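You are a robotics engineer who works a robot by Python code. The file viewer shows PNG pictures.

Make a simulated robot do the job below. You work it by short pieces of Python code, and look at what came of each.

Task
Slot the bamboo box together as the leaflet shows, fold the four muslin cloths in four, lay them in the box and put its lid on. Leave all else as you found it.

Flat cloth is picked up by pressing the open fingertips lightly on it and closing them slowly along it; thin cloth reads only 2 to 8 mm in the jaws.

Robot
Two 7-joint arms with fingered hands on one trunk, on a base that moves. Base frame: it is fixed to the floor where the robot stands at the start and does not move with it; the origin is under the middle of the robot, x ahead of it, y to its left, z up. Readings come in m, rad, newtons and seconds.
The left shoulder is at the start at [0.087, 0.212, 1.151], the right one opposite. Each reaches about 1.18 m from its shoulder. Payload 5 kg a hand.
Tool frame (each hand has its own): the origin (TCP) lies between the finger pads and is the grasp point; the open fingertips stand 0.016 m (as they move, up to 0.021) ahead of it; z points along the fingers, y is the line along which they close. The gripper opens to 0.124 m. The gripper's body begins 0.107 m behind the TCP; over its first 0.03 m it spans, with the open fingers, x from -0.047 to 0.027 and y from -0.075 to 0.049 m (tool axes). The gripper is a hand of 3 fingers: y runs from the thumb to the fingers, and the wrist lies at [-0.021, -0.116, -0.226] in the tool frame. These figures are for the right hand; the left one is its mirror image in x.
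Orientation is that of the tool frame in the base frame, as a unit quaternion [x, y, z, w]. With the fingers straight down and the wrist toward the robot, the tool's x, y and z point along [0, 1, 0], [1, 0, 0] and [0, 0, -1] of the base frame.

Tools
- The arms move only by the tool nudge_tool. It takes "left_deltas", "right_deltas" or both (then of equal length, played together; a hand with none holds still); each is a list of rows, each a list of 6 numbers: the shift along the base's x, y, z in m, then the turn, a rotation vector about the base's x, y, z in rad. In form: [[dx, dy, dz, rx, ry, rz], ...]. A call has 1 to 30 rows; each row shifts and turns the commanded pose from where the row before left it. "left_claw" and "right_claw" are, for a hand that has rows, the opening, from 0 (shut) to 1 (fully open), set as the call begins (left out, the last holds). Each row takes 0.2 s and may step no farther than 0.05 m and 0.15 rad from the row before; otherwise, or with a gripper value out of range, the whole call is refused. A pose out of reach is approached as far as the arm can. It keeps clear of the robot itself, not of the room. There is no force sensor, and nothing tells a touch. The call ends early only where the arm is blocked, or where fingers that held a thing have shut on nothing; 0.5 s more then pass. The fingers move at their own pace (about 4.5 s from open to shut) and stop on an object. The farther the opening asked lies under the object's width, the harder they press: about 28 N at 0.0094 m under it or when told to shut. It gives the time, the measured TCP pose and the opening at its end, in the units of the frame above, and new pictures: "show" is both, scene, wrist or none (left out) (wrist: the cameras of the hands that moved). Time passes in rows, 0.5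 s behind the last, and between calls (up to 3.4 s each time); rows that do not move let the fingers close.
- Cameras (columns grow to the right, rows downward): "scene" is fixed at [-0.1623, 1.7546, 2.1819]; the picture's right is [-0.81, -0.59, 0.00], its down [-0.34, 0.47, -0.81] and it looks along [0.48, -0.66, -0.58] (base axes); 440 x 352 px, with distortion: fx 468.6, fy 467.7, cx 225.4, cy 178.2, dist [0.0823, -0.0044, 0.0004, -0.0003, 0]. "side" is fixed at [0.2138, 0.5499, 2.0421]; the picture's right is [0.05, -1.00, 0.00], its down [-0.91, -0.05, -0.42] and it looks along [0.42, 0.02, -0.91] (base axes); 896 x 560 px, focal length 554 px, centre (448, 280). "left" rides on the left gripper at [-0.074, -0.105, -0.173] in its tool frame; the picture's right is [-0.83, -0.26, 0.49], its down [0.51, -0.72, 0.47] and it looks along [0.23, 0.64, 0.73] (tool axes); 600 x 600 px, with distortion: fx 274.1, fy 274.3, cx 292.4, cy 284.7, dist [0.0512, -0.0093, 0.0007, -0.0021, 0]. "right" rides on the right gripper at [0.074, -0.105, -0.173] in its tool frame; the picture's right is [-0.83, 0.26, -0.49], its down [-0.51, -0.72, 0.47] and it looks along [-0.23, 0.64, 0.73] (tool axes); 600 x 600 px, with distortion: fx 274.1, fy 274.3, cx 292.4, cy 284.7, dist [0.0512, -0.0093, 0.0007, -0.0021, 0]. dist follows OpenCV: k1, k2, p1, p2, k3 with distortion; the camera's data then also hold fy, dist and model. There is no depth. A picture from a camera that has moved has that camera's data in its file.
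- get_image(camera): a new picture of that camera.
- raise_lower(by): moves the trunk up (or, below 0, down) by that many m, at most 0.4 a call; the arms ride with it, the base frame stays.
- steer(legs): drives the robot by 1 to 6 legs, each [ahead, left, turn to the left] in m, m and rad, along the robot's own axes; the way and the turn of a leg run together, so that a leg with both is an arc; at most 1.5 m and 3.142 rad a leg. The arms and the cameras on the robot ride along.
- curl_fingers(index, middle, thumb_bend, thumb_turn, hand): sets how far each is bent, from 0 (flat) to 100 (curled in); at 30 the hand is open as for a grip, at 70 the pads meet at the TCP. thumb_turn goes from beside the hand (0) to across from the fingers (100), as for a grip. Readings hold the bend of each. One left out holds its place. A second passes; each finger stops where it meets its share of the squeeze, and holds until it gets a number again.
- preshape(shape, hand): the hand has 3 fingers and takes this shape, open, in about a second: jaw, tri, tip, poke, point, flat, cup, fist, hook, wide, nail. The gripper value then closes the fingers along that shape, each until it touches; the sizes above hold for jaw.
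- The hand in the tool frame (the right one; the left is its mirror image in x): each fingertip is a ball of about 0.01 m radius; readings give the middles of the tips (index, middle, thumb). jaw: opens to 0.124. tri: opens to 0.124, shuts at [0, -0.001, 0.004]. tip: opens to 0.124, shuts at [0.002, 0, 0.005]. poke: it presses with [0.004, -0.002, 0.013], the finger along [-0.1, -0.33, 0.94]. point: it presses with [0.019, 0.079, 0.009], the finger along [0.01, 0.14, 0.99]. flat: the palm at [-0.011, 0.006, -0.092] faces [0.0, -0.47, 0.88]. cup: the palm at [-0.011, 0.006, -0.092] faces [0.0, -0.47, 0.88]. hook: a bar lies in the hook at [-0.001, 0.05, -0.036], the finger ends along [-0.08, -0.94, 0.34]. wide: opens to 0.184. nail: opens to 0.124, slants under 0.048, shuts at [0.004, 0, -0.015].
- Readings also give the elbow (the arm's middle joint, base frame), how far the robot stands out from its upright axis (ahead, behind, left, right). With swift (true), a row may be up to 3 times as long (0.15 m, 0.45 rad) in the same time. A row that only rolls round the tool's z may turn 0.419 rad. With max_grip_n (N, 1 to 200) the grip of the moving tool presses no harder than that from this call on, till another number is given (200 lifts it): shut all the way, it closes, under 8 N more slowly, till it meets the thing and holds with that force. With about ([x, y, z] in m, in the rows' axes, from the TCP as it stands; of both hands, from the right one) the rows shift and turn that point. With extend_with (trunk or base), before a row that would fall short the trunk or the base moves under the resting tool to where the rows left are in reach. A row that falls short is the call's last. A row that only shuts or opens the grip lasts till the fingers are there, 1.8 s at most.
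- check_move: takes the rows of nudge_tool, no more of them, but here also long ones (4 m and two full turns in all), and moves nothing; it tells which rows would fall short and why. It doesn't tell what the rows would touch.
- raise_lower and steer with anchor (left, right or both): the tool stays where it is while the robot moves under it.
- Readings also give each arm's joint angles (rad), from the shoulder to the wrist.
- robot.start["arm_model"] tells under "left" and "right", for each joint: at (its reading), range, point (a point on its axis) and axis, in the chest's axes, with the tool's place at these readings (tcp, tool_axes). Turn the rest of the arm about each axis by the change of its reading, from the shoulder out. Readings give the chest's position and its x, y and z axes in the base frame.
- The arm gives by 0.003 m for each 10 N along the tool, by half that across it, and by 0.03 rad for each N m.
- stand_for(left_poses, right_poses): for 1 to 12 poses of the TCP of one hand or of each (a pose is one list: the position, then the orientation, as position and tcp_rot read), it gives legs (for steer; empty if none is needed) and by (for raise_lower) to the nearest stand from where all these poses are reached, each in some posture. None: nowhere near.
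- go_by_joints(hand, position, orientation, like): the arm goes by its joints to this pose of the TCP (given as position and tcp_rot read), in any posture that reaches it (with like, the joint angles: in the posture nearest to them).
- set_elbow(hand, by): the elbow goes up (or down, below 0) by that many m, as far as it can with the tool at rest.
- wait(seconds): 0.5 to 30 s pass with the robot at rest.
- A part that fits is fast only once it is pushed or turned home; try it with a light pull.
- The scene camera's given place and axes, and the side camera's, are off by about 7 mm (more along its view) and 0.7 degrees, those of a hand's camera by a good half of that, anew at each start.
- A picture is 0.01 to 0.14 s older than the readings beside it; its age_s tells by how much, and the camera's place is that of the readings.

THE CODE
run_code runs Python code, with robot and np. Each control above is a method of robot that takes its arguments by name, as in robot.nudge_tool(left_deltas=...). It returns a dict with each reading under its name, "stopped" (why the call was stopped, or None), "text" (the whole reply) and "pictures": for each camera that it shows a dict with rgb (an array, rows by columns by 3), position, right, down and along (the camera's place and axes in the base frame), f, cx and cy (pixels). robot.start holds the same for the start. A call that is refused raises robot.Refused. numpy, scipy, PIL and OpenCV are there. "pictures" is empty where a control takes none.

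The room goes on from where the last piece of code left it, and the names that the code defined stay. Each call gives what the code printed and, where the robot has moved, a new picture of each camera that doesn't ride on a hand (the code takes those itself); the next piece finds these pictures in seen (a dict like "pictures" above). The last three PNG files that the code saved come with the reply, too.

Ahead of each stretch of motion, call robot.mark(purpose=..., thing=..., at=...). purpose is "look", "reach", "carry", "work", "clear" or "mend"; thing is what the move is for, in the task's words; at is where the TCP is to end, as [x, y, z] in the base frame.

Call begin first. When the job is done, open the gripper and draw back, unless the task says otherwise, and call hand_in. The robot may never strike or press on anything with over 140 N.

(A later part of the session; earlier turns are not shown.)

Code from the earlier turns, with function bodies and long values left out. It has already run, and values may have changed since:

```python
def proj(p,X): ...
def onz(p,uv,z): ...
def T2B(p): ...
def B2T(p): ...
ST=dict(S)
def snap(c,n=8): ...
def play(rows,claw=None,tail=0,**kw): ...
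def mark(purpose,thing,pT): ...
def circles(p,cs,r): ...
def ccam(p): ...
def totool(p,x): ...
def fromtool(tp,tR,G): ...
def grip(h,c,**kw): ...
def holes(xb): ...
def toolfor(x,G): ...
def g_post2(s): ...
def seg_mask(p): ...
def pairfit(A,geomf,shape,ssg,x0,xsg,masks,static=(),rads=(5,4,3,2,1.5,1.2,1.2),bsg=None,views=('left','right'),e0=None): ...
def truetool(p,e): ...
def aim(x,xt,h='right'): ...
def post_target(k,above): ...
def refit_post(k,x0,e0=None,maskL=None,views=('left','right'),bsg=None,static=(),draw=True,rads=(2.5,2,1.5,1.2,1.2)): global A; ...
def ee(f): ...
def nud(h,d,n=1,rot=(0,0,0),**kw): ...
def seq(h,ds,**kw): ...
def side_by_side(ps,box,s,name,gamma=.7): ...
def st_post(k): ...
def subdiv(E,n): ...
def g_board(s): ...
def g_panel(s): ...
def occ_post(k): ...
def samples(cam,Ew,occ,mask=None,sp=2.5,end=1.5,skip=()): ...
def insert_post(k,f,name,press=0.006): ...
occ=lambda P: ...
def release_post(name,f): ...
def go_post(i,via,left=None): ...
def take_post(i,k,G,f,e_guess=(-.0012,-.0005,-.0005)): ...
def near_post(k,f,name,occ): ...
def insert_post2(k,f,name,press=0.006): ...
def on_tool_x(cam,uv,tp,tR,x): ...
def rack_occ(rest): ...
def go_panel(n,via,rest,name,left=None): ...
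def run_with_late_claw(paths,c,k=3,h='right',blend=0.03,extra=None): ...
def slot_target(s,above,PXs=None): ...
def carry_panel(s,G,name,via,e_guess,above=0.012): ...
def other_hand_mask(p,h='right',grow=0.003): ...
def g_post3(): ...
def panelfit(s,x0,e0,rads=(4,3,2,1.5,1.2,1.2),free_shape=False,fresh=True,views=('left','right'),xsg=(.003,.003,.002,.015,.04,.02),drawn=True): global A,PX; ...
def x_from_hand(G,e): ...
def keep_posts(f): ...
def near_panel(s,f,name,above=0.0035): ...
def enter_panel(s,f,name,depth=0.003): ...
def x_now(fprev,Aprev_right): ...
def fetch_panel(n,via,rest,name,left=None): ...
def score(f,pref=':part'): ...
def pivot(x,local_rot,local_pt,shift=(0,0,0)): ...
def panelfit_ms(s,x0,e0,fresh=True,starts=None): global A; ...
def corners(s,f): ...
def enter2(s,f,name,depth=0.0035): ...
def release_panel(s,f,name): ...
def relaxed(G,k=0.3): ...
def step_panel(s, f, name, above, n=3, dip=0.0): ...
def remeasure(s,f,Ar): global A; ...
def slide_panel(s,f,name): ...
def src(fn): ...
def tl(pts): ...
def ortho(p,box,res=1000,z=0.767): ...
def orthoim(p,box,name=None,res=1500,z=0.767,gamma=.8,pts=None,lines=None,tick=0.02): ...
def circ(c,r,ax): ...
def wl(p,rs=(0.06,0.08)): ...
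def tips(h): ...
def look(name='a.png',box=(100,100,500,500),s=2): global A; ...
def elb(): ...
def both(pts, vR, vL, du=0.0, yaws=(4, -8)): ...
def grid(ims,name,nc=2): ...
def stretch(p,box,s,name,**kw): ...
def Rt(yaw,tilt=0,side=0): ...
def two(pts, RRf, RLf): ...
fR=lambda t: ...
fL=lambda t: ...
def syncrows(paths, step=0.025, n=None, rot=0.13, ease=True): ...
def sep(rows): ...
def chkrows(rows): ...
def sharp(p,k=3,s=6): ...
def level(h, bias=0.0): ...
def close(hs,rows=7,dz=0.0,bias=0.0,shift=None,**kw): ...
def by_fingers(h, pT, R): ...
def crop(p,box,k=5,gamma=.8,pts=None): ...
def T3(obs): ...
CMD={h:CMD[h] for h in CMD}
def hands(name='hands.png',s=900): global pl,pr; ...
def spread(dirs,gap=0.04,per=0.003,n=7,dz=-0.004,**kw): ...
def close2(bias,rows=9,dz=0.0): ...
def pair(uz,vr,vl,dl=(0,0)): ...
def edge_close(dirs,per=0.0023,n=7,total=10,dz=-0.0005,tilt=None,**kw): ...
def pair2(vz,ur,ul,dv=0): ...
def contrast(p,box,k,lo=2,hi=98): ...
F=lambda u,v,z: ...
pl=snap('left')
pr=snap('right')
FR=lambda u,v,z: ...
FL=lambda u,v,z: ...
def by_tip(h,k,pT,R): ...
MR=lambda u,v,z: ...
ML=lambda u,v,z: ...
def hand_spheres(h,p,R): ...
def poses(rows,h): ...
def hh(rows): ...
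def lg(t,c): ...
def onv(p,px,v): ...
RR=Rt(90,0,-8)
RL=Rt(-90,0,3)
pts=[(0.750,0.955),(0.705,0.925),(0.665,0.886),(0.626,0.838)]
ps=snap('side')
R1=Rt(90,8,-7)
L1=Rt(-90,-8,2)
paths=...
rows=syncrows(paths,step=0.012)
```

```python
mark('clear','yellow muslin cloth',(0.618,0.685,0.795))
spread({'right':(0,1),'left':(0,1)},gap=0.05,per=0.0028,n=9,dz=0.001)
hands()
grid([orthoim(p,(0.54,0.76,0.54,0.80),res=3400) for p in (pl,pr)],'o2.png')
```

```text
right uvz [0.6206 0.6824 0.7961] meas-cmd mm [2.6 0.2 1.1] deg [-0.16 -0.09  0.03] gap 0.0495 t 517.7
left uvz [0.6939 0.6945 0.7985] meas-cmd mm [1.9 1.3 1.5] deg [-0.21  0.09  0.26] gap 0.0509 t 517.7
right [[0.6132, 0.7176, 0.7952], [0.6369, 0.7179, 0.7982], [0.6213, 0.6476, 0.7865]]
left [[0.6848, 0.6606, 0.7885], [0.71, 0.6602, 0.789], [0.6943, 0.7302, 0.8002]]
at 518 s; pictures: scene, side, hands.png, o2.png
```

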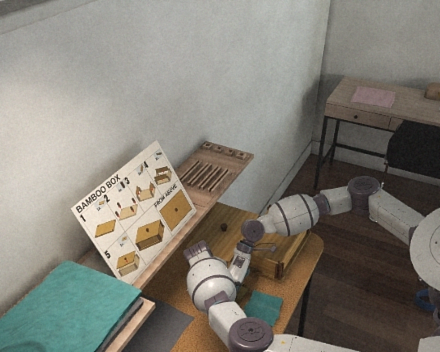

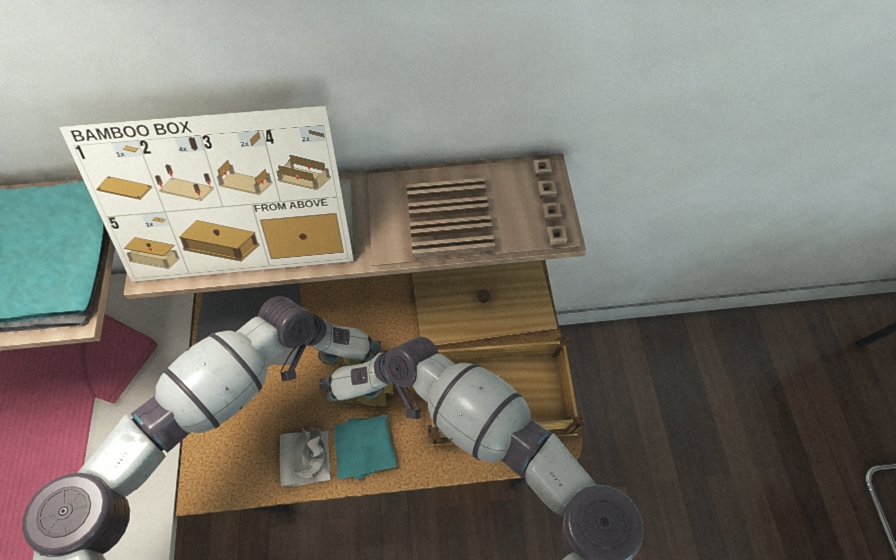

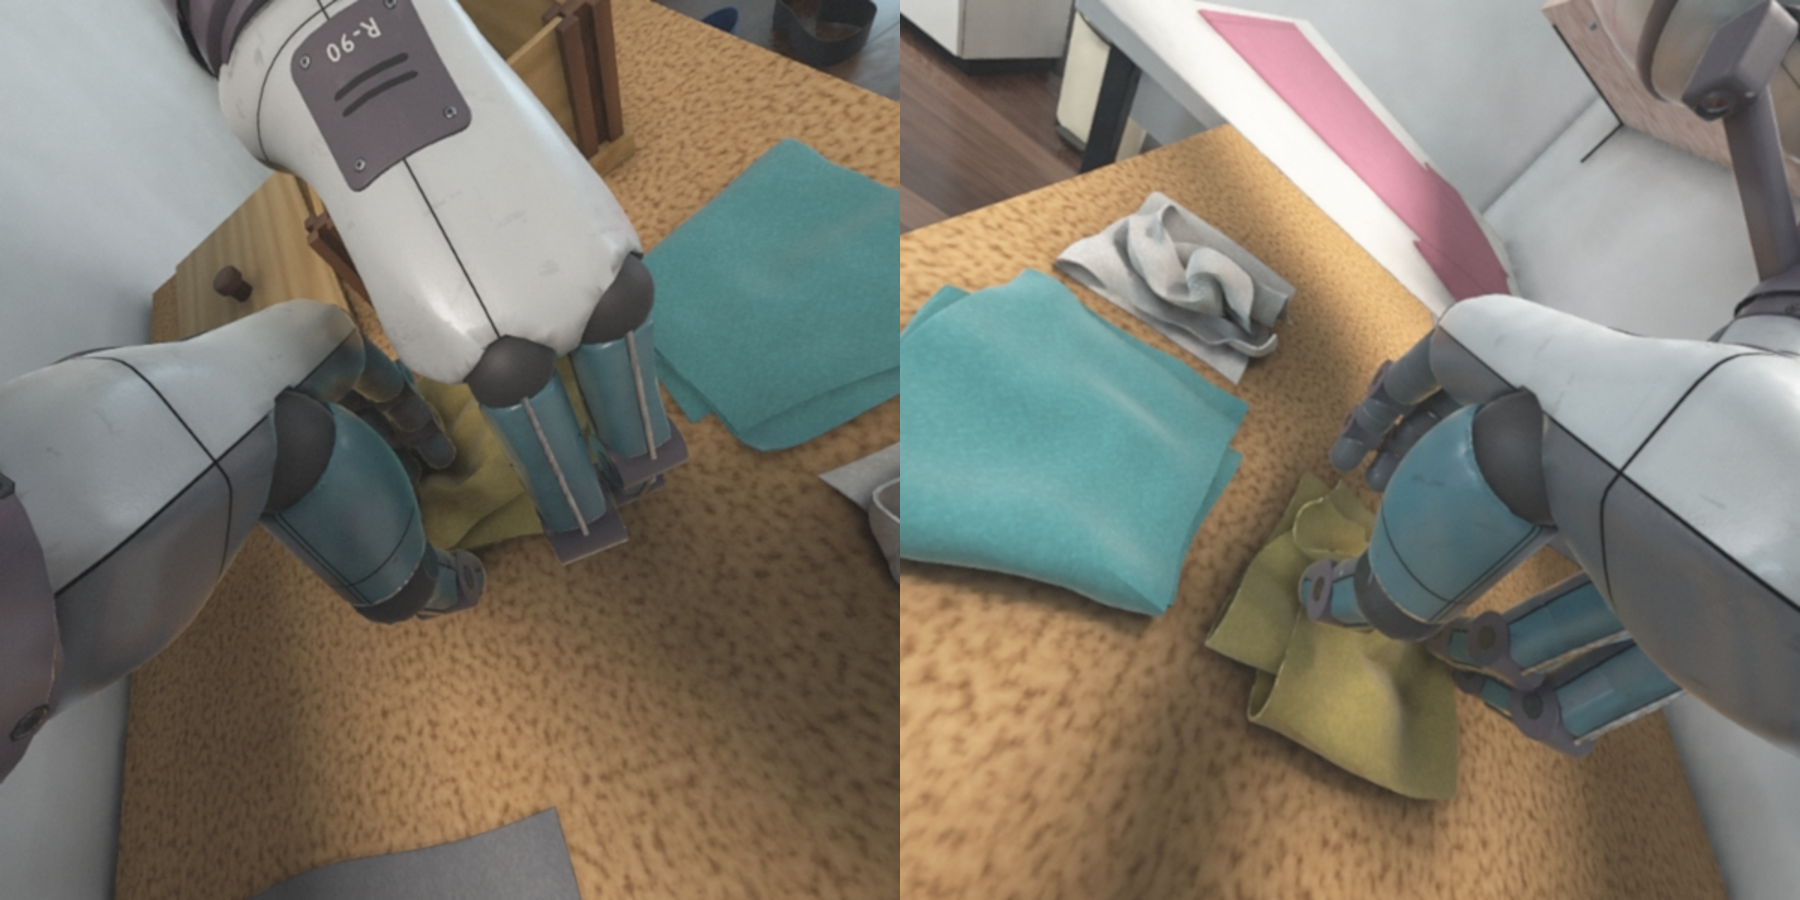

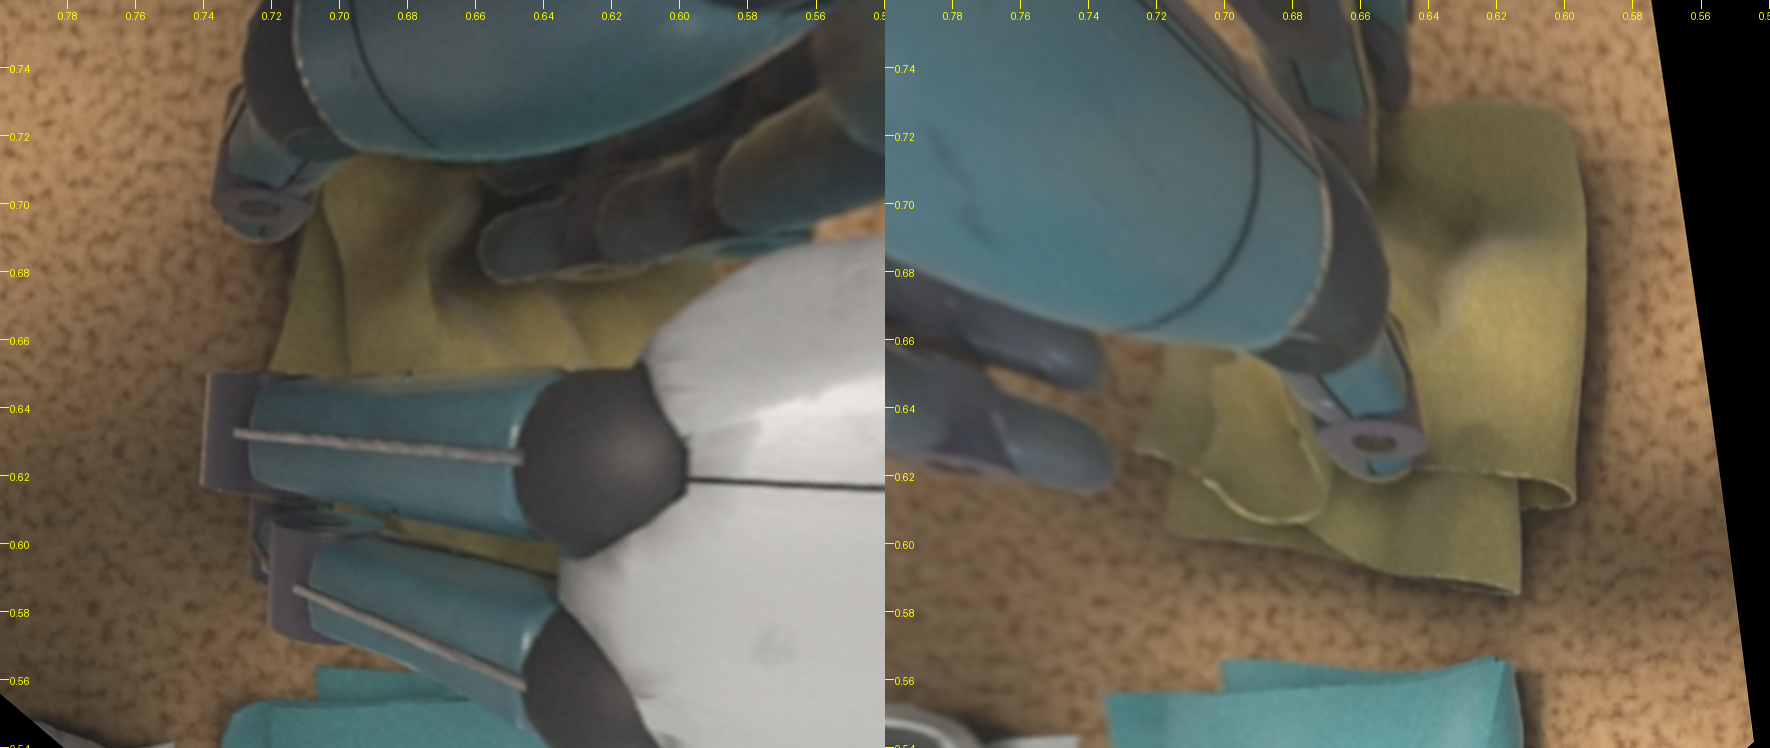

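```python
pr0=B2T(CMD['right'][0]); pl0=B2T(CMD['left'][0])
RR=Rt(6,1.6,-2); RL=Rt(-4,1.1,-2)
paths={'right':[(pr0+[0,0.002,0.04],Rt(90,4,-6)),((0.615,0.70,0.85),Rt(82,2,-4)),((0.64,0.77,0.85),Rt(45,2,-3)),((0.715,0.842,0.825),RR)],
       'left':[(pl0+[-0.003,0.004,0.04],Rt(-90,-4,2)),((0.675,0.82,0.85),Rt(-72,0,0)),((0.665,0.95,0.84),Rt(-35,1,-1)),((0.715,1.038,0.815),RL)]}
rows=syncrows(paths,step=0.035); print(hh(rows)); chkrows(rows)
def wrist(rows,h):
    m=1 if h=='right' else -1
    return np.array([B2T(p+R@np.array([-0.021*m,-0.116,-0.226])) for p,R in poses(rows,h)])
def shelfgap(rows):
    o={}
    for h in rows:
        W=wrist(rows,h); d=[]
        for lo,hi in (((0.775,0.177,1.07),(1.01,1.08,1.40)),((0.68,1.066,1.10),(1.01,2.0,1.20))):
            d.append((np.linalg.norm(np.maximum(0,np.maximum(np.array(lo)-W,W-np.array(hi))),axis=1)-0.056).min().round(3))
        o[h]=d
    return o
print(shelfgap(rows))
```

```text
[0.021 0.018 0.019 0.016 0.018 0.026 0.037 0.046 0.056 0.065 0.075 0.086 0.098 0.108 0.098 0.074 0.051 0.032 0.024]
19 rows ok
{'right': [np.float64(0.106), np.float64(0.213)], 'left': [np.float64(0.016), np.float64(0.043)]}
at 518 s; pictures: scene, side
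```

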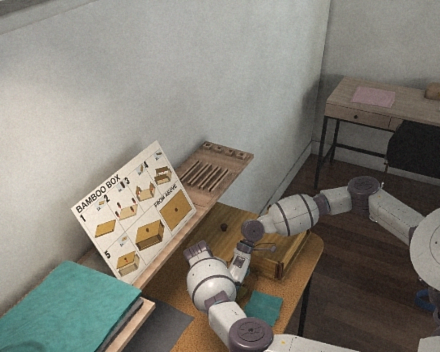

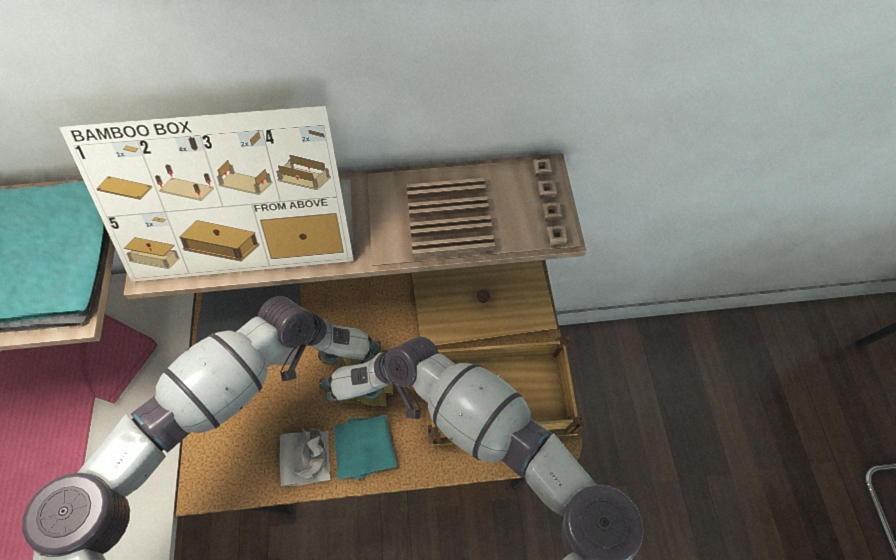

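```python
mark('reach','grey muslin cloth',(0.715,0.842,0.825))
play(rows,claw={'left':0.045/0.124,'right':0.045/0.124}); elb()
ps=snap('side'); hands()
grid([orthoim(p,(0.56,1.02,0.74,1.12),res=2200,gamma=0.6) for p in (pl,pr)],'o2.png')
```

```text
right uvz [0.7169 0.8418 0.8262] meas-cmd mm [ 1.9 -0.2  1.2] deg [ 0.07 -0.02 -0.06] gap 0.0446 t 522.0
left uvz [0.7173 1.0389 0.8155] meas-cmd mm [2.3 0.9 0.5] deg [0.01 0.06 0.33] gap 0.0446 t 522.0
elbows [0.2591 1.3184 1.1861] [0.3751 0.4702 1.2139]
at 522 s; pictures: scene, side, hands.png, o2.png
```

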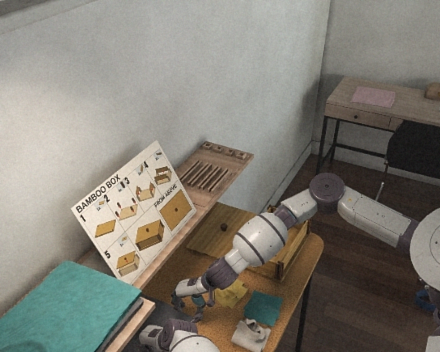

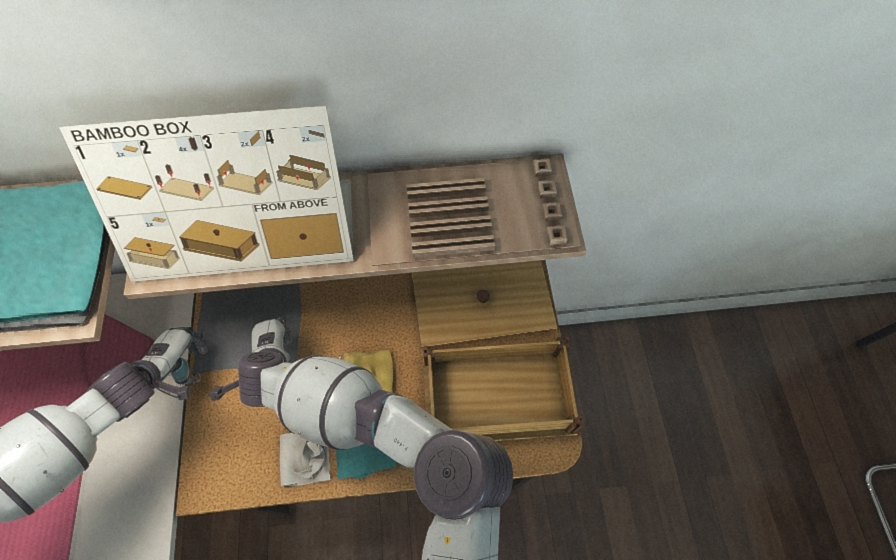

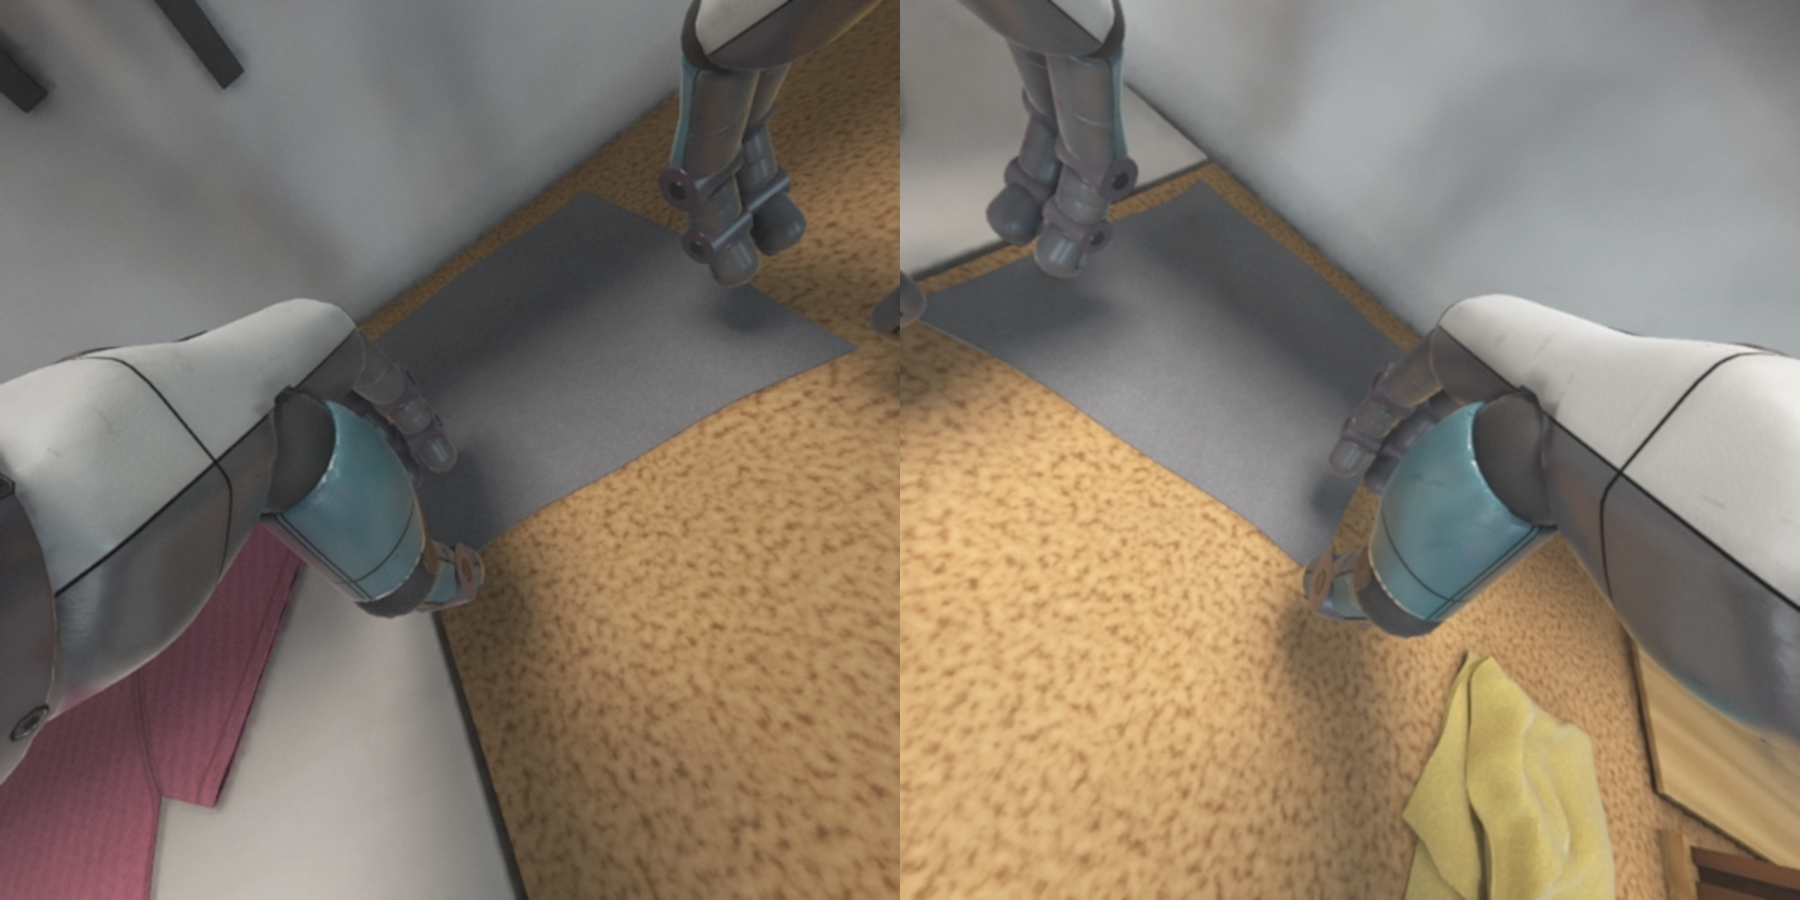

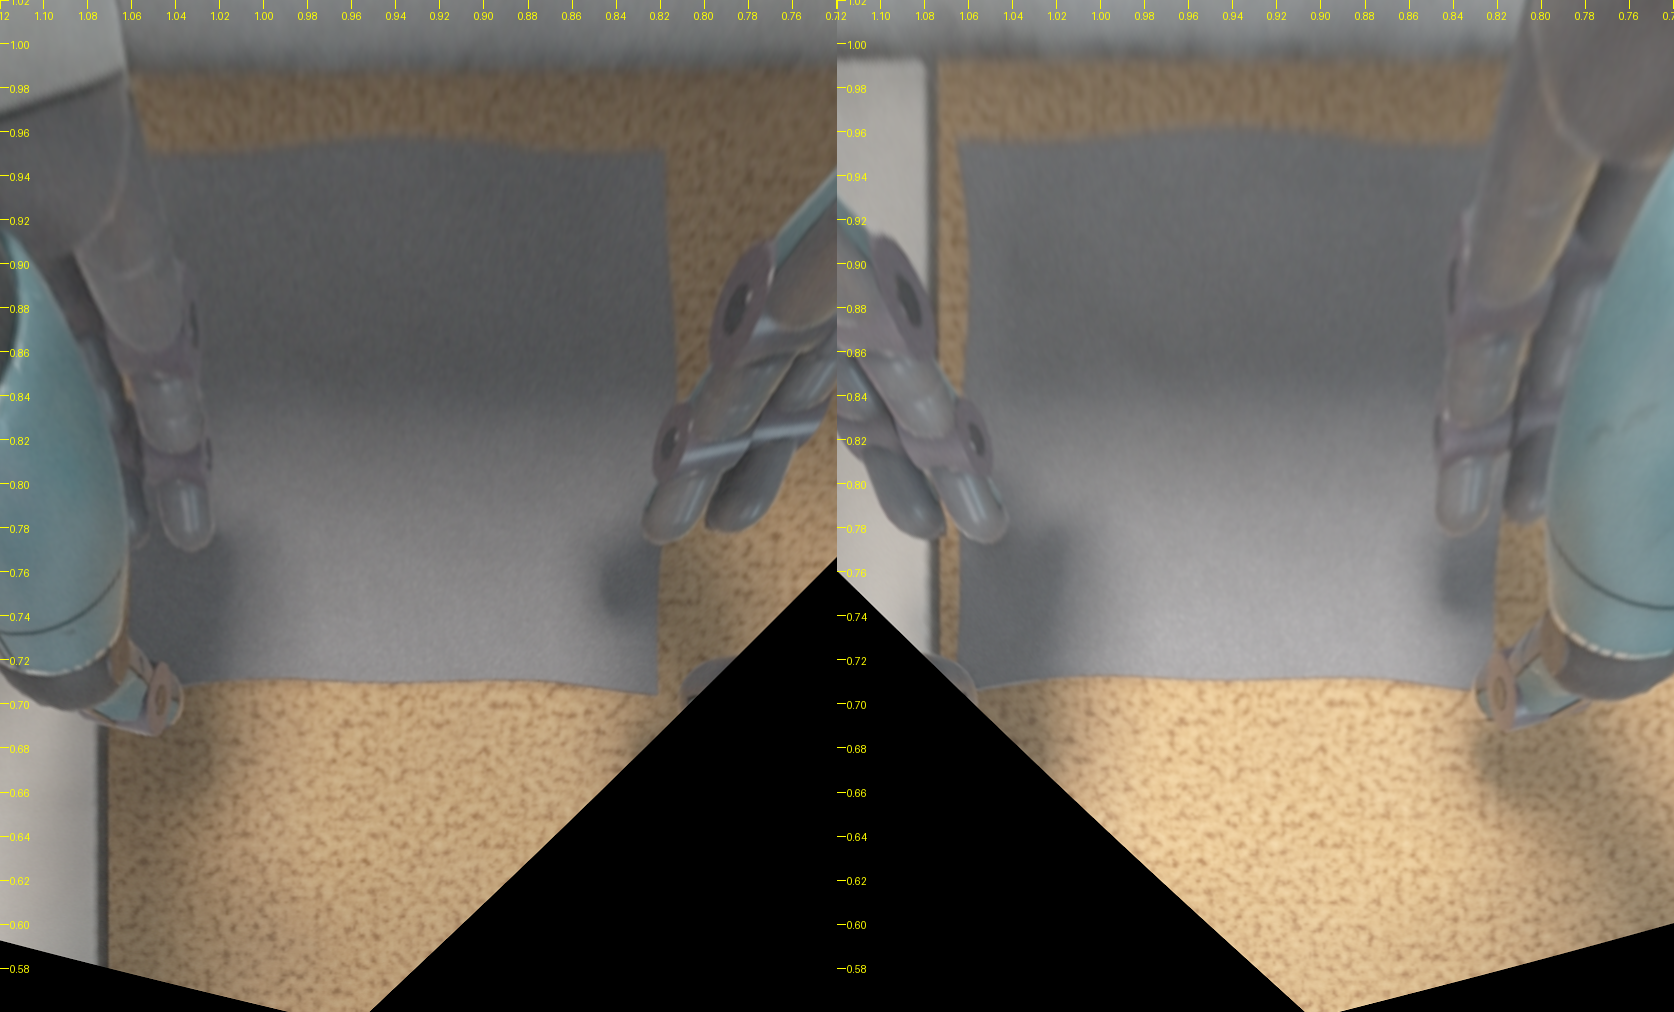

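```python
paths={'right':[((0.785,0.840,0.803),RR),((0.8235,0.840,0.791),RR),((0.8245,0.840,0.7783),RR)],
       'left':[((0.785,1.036,0.797),RL),((0.8235,1.0355,0.789),RL),((0.8245,1.0355,0.7768),RL)]}
rows=syncrows(paths,step=0.018); print(hh(rows),shelfgap(rows)); chkrows(rows)
mark('reach','grey muslin cloth',(0.8245,0.840,0.7783))
play(rows); elb(); print(tips('right'),tips('left'))
hands()
```

```text
[0.024 0.024 0.024 0.024 0.024 0.024 0.024 0.023 0.024 0.024] {'right': [np.float64(0.035), np.float64(0.207)], 'left': [np.float64(0.035), np.float64(0.025)]}
10 rows ok
right uvz [0.8258 0.84   0.7804] meas-cmd mm [ 1.3 -0.   2.1] deg [-0.    0.23 -0.06] gap 0.0446 t 524.3
left uvz [0.8263 1.0362 0.7791] meas-cmd mm [1.8 0.7 2.3] deg [0.01 0.06 0.33] gap 0.0448 t 524.3
elbows [0.3238 1.2352 1.1459] [0.3876 0.5419 1.1459]
[[0.8564 0.8512 0.7762]
 [0.8611 0.8268 0.777 ]
 [0.7935 0.8371 0.7766]] [[0.8585 1.0253 0.7752]
 [0.8597 1.0498 0.774 ]
 [0.7933 1.0383 0.7743]]
at 524 s; pictures: scene, side, hands.png
```

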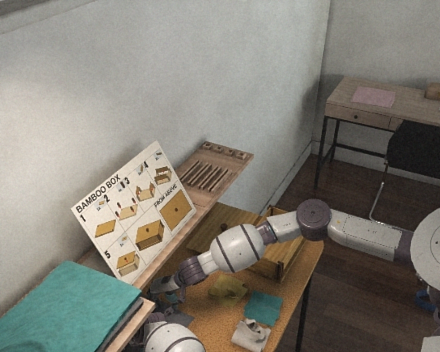

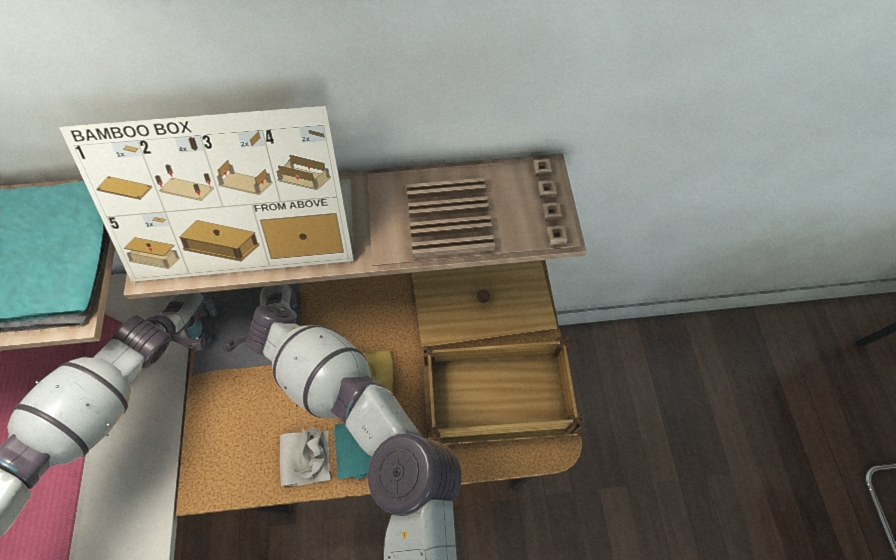

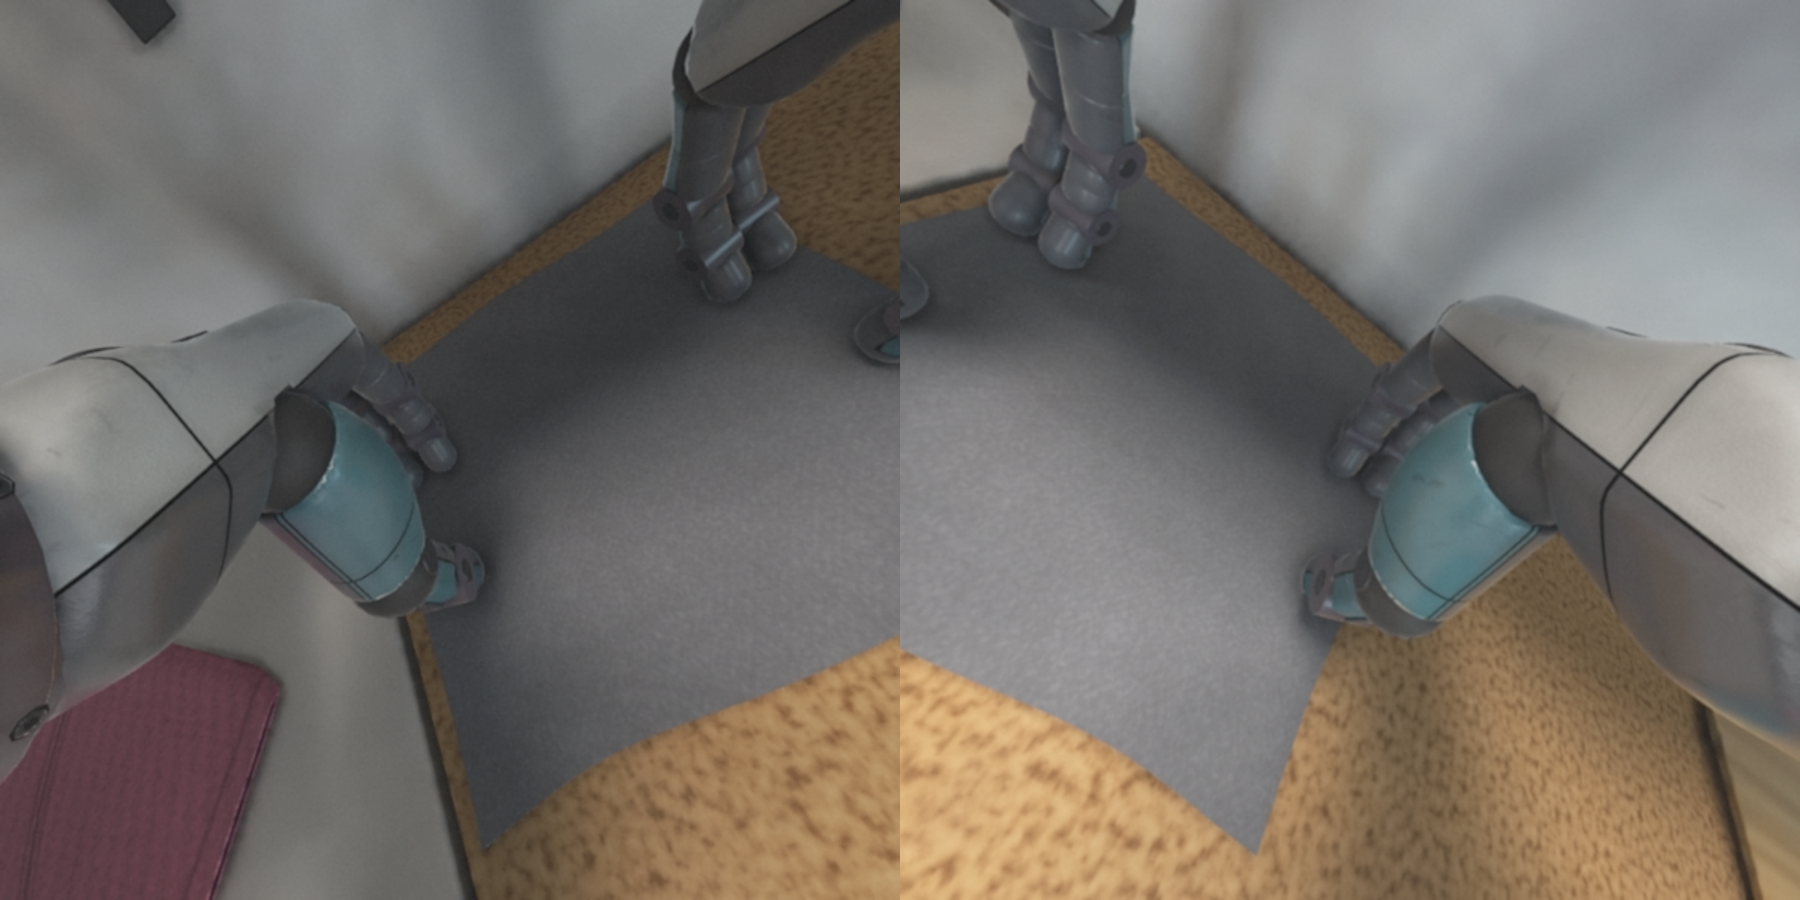

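```python
mark('work','grey muslin cloth',(0.8245,0.840,0.778))
close2({'right':0.0,'left':0.0},rows=10,dz=-0.0005); print(ST['left_bend'],ST['right_bend'])
paths={'right':[((0.818,0.839,0.792),RR),((0.775,0.828,0.812),RR)],'left':[((0.818,1.034,0.790),RL),((0.775,1.022,0.810),RL)]}
rows=syncrows(paths,step=0.015); print(hh(rows),shelfgap(rows))
play(rows); hands()
```

```text
right uvz [0.8245 0.8409 0.7817] meas-cmd mm [-0.   0.9  3.9] deg [-0.01  0.25 -0.06] gap 0.0 t 526.7
left uvz [0.8262 1.0357 0.7799] meas-cmd mm [1.7 0.2 3.6] deg [-0.03 -0.38  0.34] gap 0.0 t 526.7
right [[0.8255, 0.8489, 0.7773], [0.829, 0.8249, 0.7761], [0.8127, 0.8383, 0.7764]]
left [[0.8318, 1.026, 0.7744], [0.8316, 1.0512, 0.7738], [0.8156, 1.0374, 0.7751]]
[68.0, 71.0, 70.0, 100.0] [70.0, 71.0, 70.0, 100.0]
[0.023 0.023 0.023 0.022 0.022 0.022] {'right': [np.float64(0.039), np.float64(0.21)], 'left': [np.float64(0.038), np.float64(0.014)]}
right uvz [0.7779 0.828  0.8131] meas-cmd mm [ 2.9 -0.   1.1] deg [-0.01  0.07  0.03] gap 0.0 t 528.5
left uvz [0.7773 1.023  0.811 ] meas-cmd mm [2.3 1.  1. ] deg [0.01 0.06 0.33] gap 0.0 t 528.5
at 529 s; pictures: scene, side, hands.png
```

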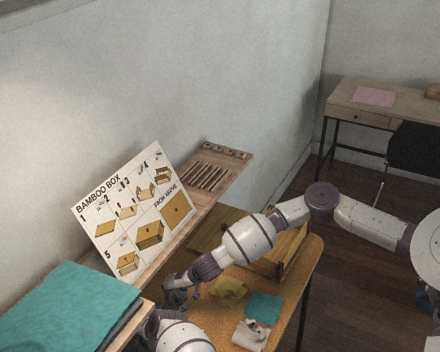

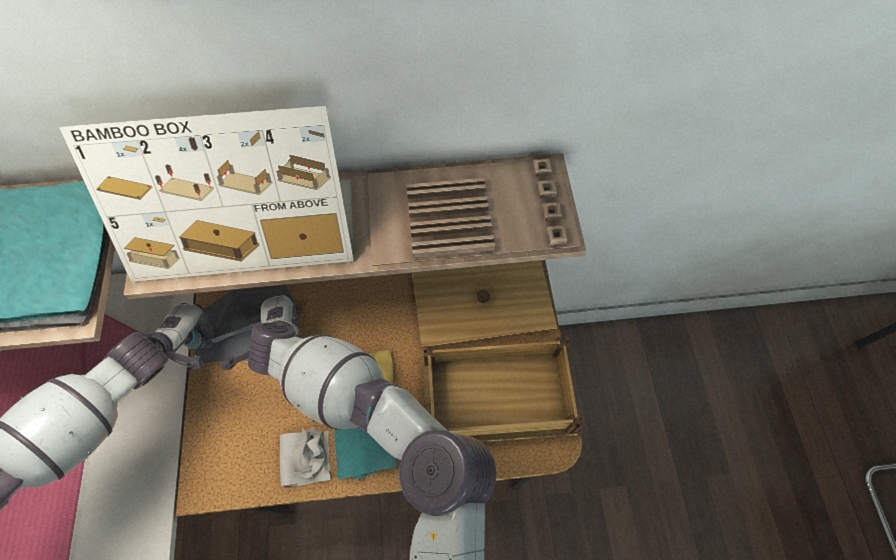

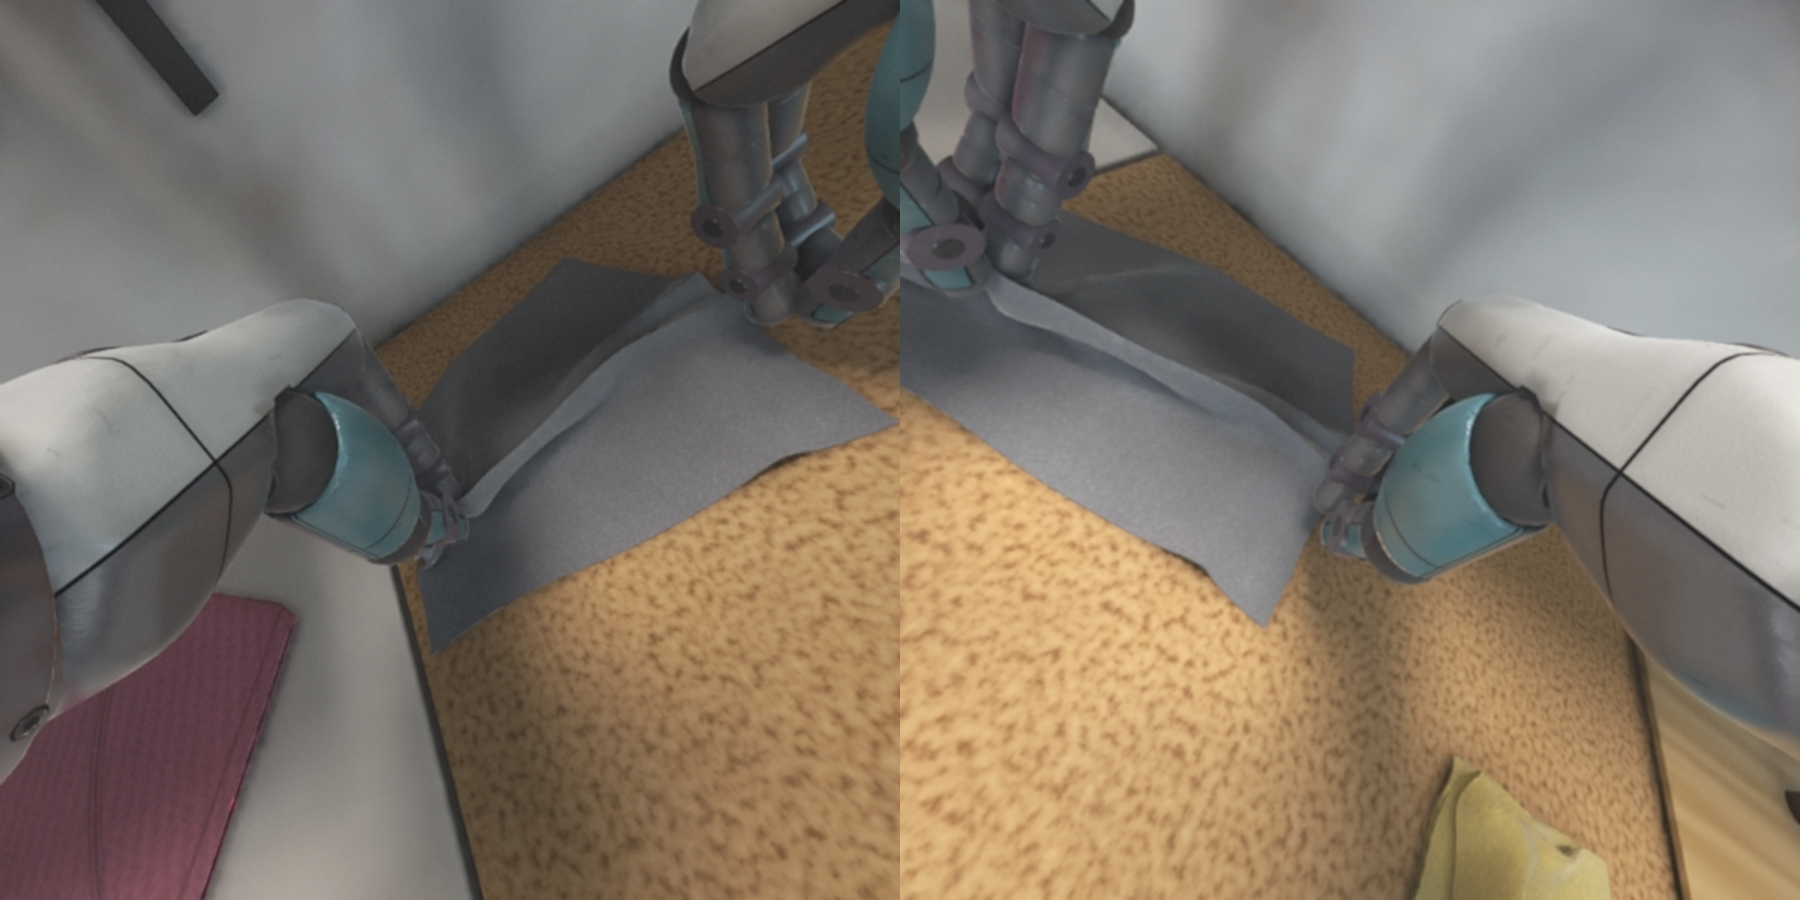

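```python
grid([orthoim(p,(0.66,0.98,0.76,1.10),res=2600,gamma=0.55) for p in (pl,pr)],'o2.png')
grid([crop(pl,(400,130,600,310),k=5,gamma=0.55),crop(pr,(180,220,380,400),k=5,gamma=0.55)],'c.png')
print(tips('right'),tips('left'))
```

```text
[[0.7834 0.8373 0.8081]
 [0.7847 0.8126 0.8083]
 [0.7699 0.8246 0.8102]] [[0.7863 1.0184 0.805 ]
 [0.7799 1.0388 0.8055]
 [0.7682 1.024  0.8066]]
at 529 s; pictures: o2.png, c.png
```

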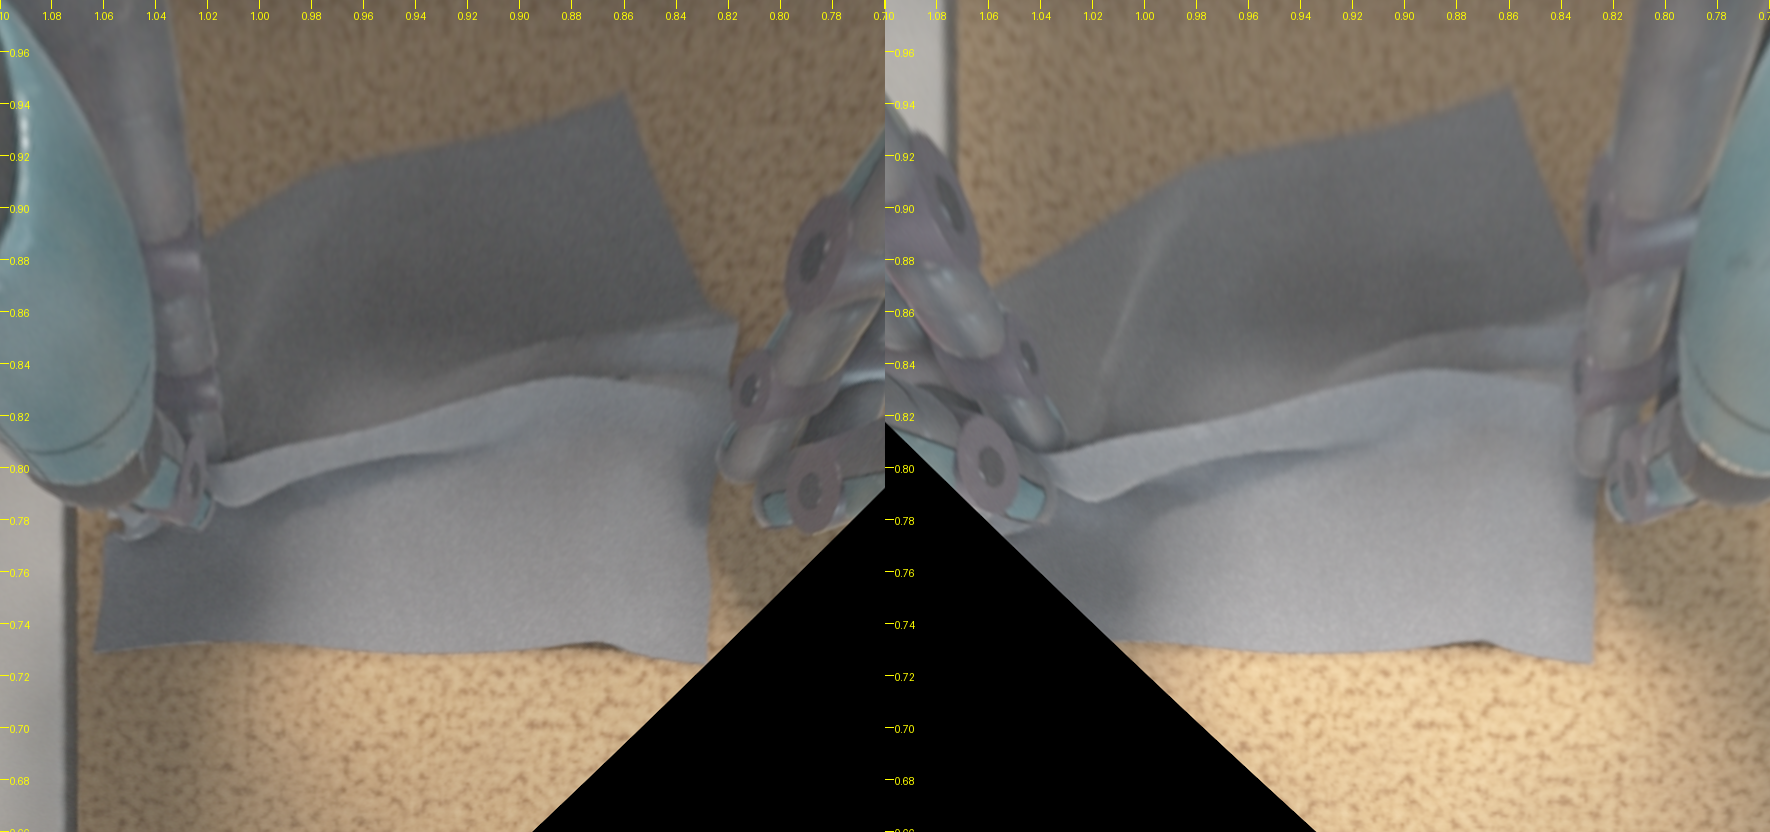

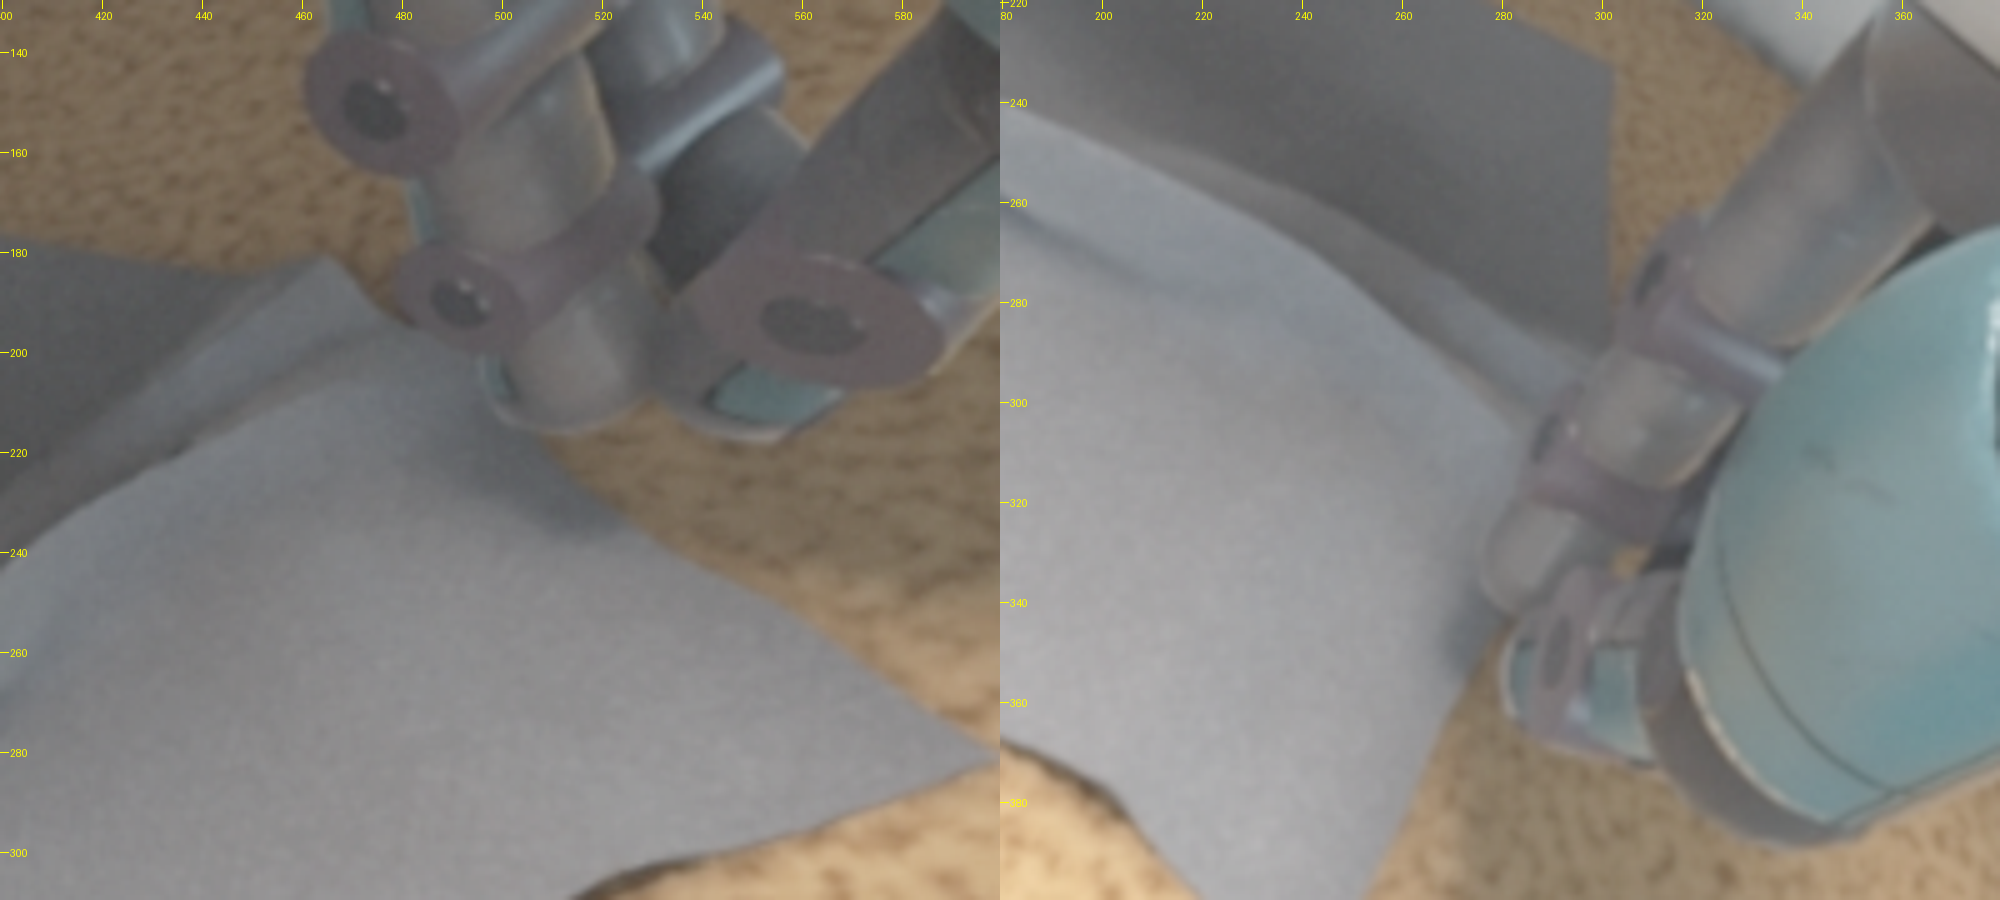

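```python
RR=Rt(10,1.0,-2)
paths={'right':[((0.80,0.838,0.810),RR),((0.828,0.849,0.80),RR),((0.831,0.850,0.789),RR),((0.831,0.850,0.7772),RR)],
       'left':[((0.778,1.026,0.808),RL),((0.783,1.031,0.803),RL),((0.785,1.032,0.80),RL),((0.785,1.032,0.80),RL)]}
rows=syncrows(paths,step=0.011); print(hh(rows),shelfgap(rows)); chkrows(rows)
mark('mend','grey muslin cloth',(0.831,0.850,0.777))
play(rows,claw={'right':0.046/0.124}); print(tips('right')); hands()
grid([orthoim(p,(0.66,0.98,0.76,1.10),res=2600,gamma=0.55) for p in (pl,pr)],'o2.png')
```

```text
[0.022 0.023 0.024 0.025 0.026 0.028 0.029 0.031 0.033 0.034] {'right': [np.float64(0.022), np.float64(0.206)], 'left': [np.float64(0.062), np.float64(0.015)]}
10 rows ok
right uvz [0.8335 0.85   0.7807] meas-cmd mm [ 2.5 -0.   3.5] deg [ 0.1   0.1  -0.13] gap 0.0443 t 531.0
left uvz [0.7869 1.0326 0.8012] meas-cmd mm [1.9 0.6 1.2] deg [0.01 0.06 0.33] gap 0.0 t 531.0
[[0.8648 0.8635 0.7763]
 [0.8674 0.8403 0.7766]
 [0.8001 0.844  0.7763]]
at 531 s; pictures: scene, side, hands.png, o2.png
```

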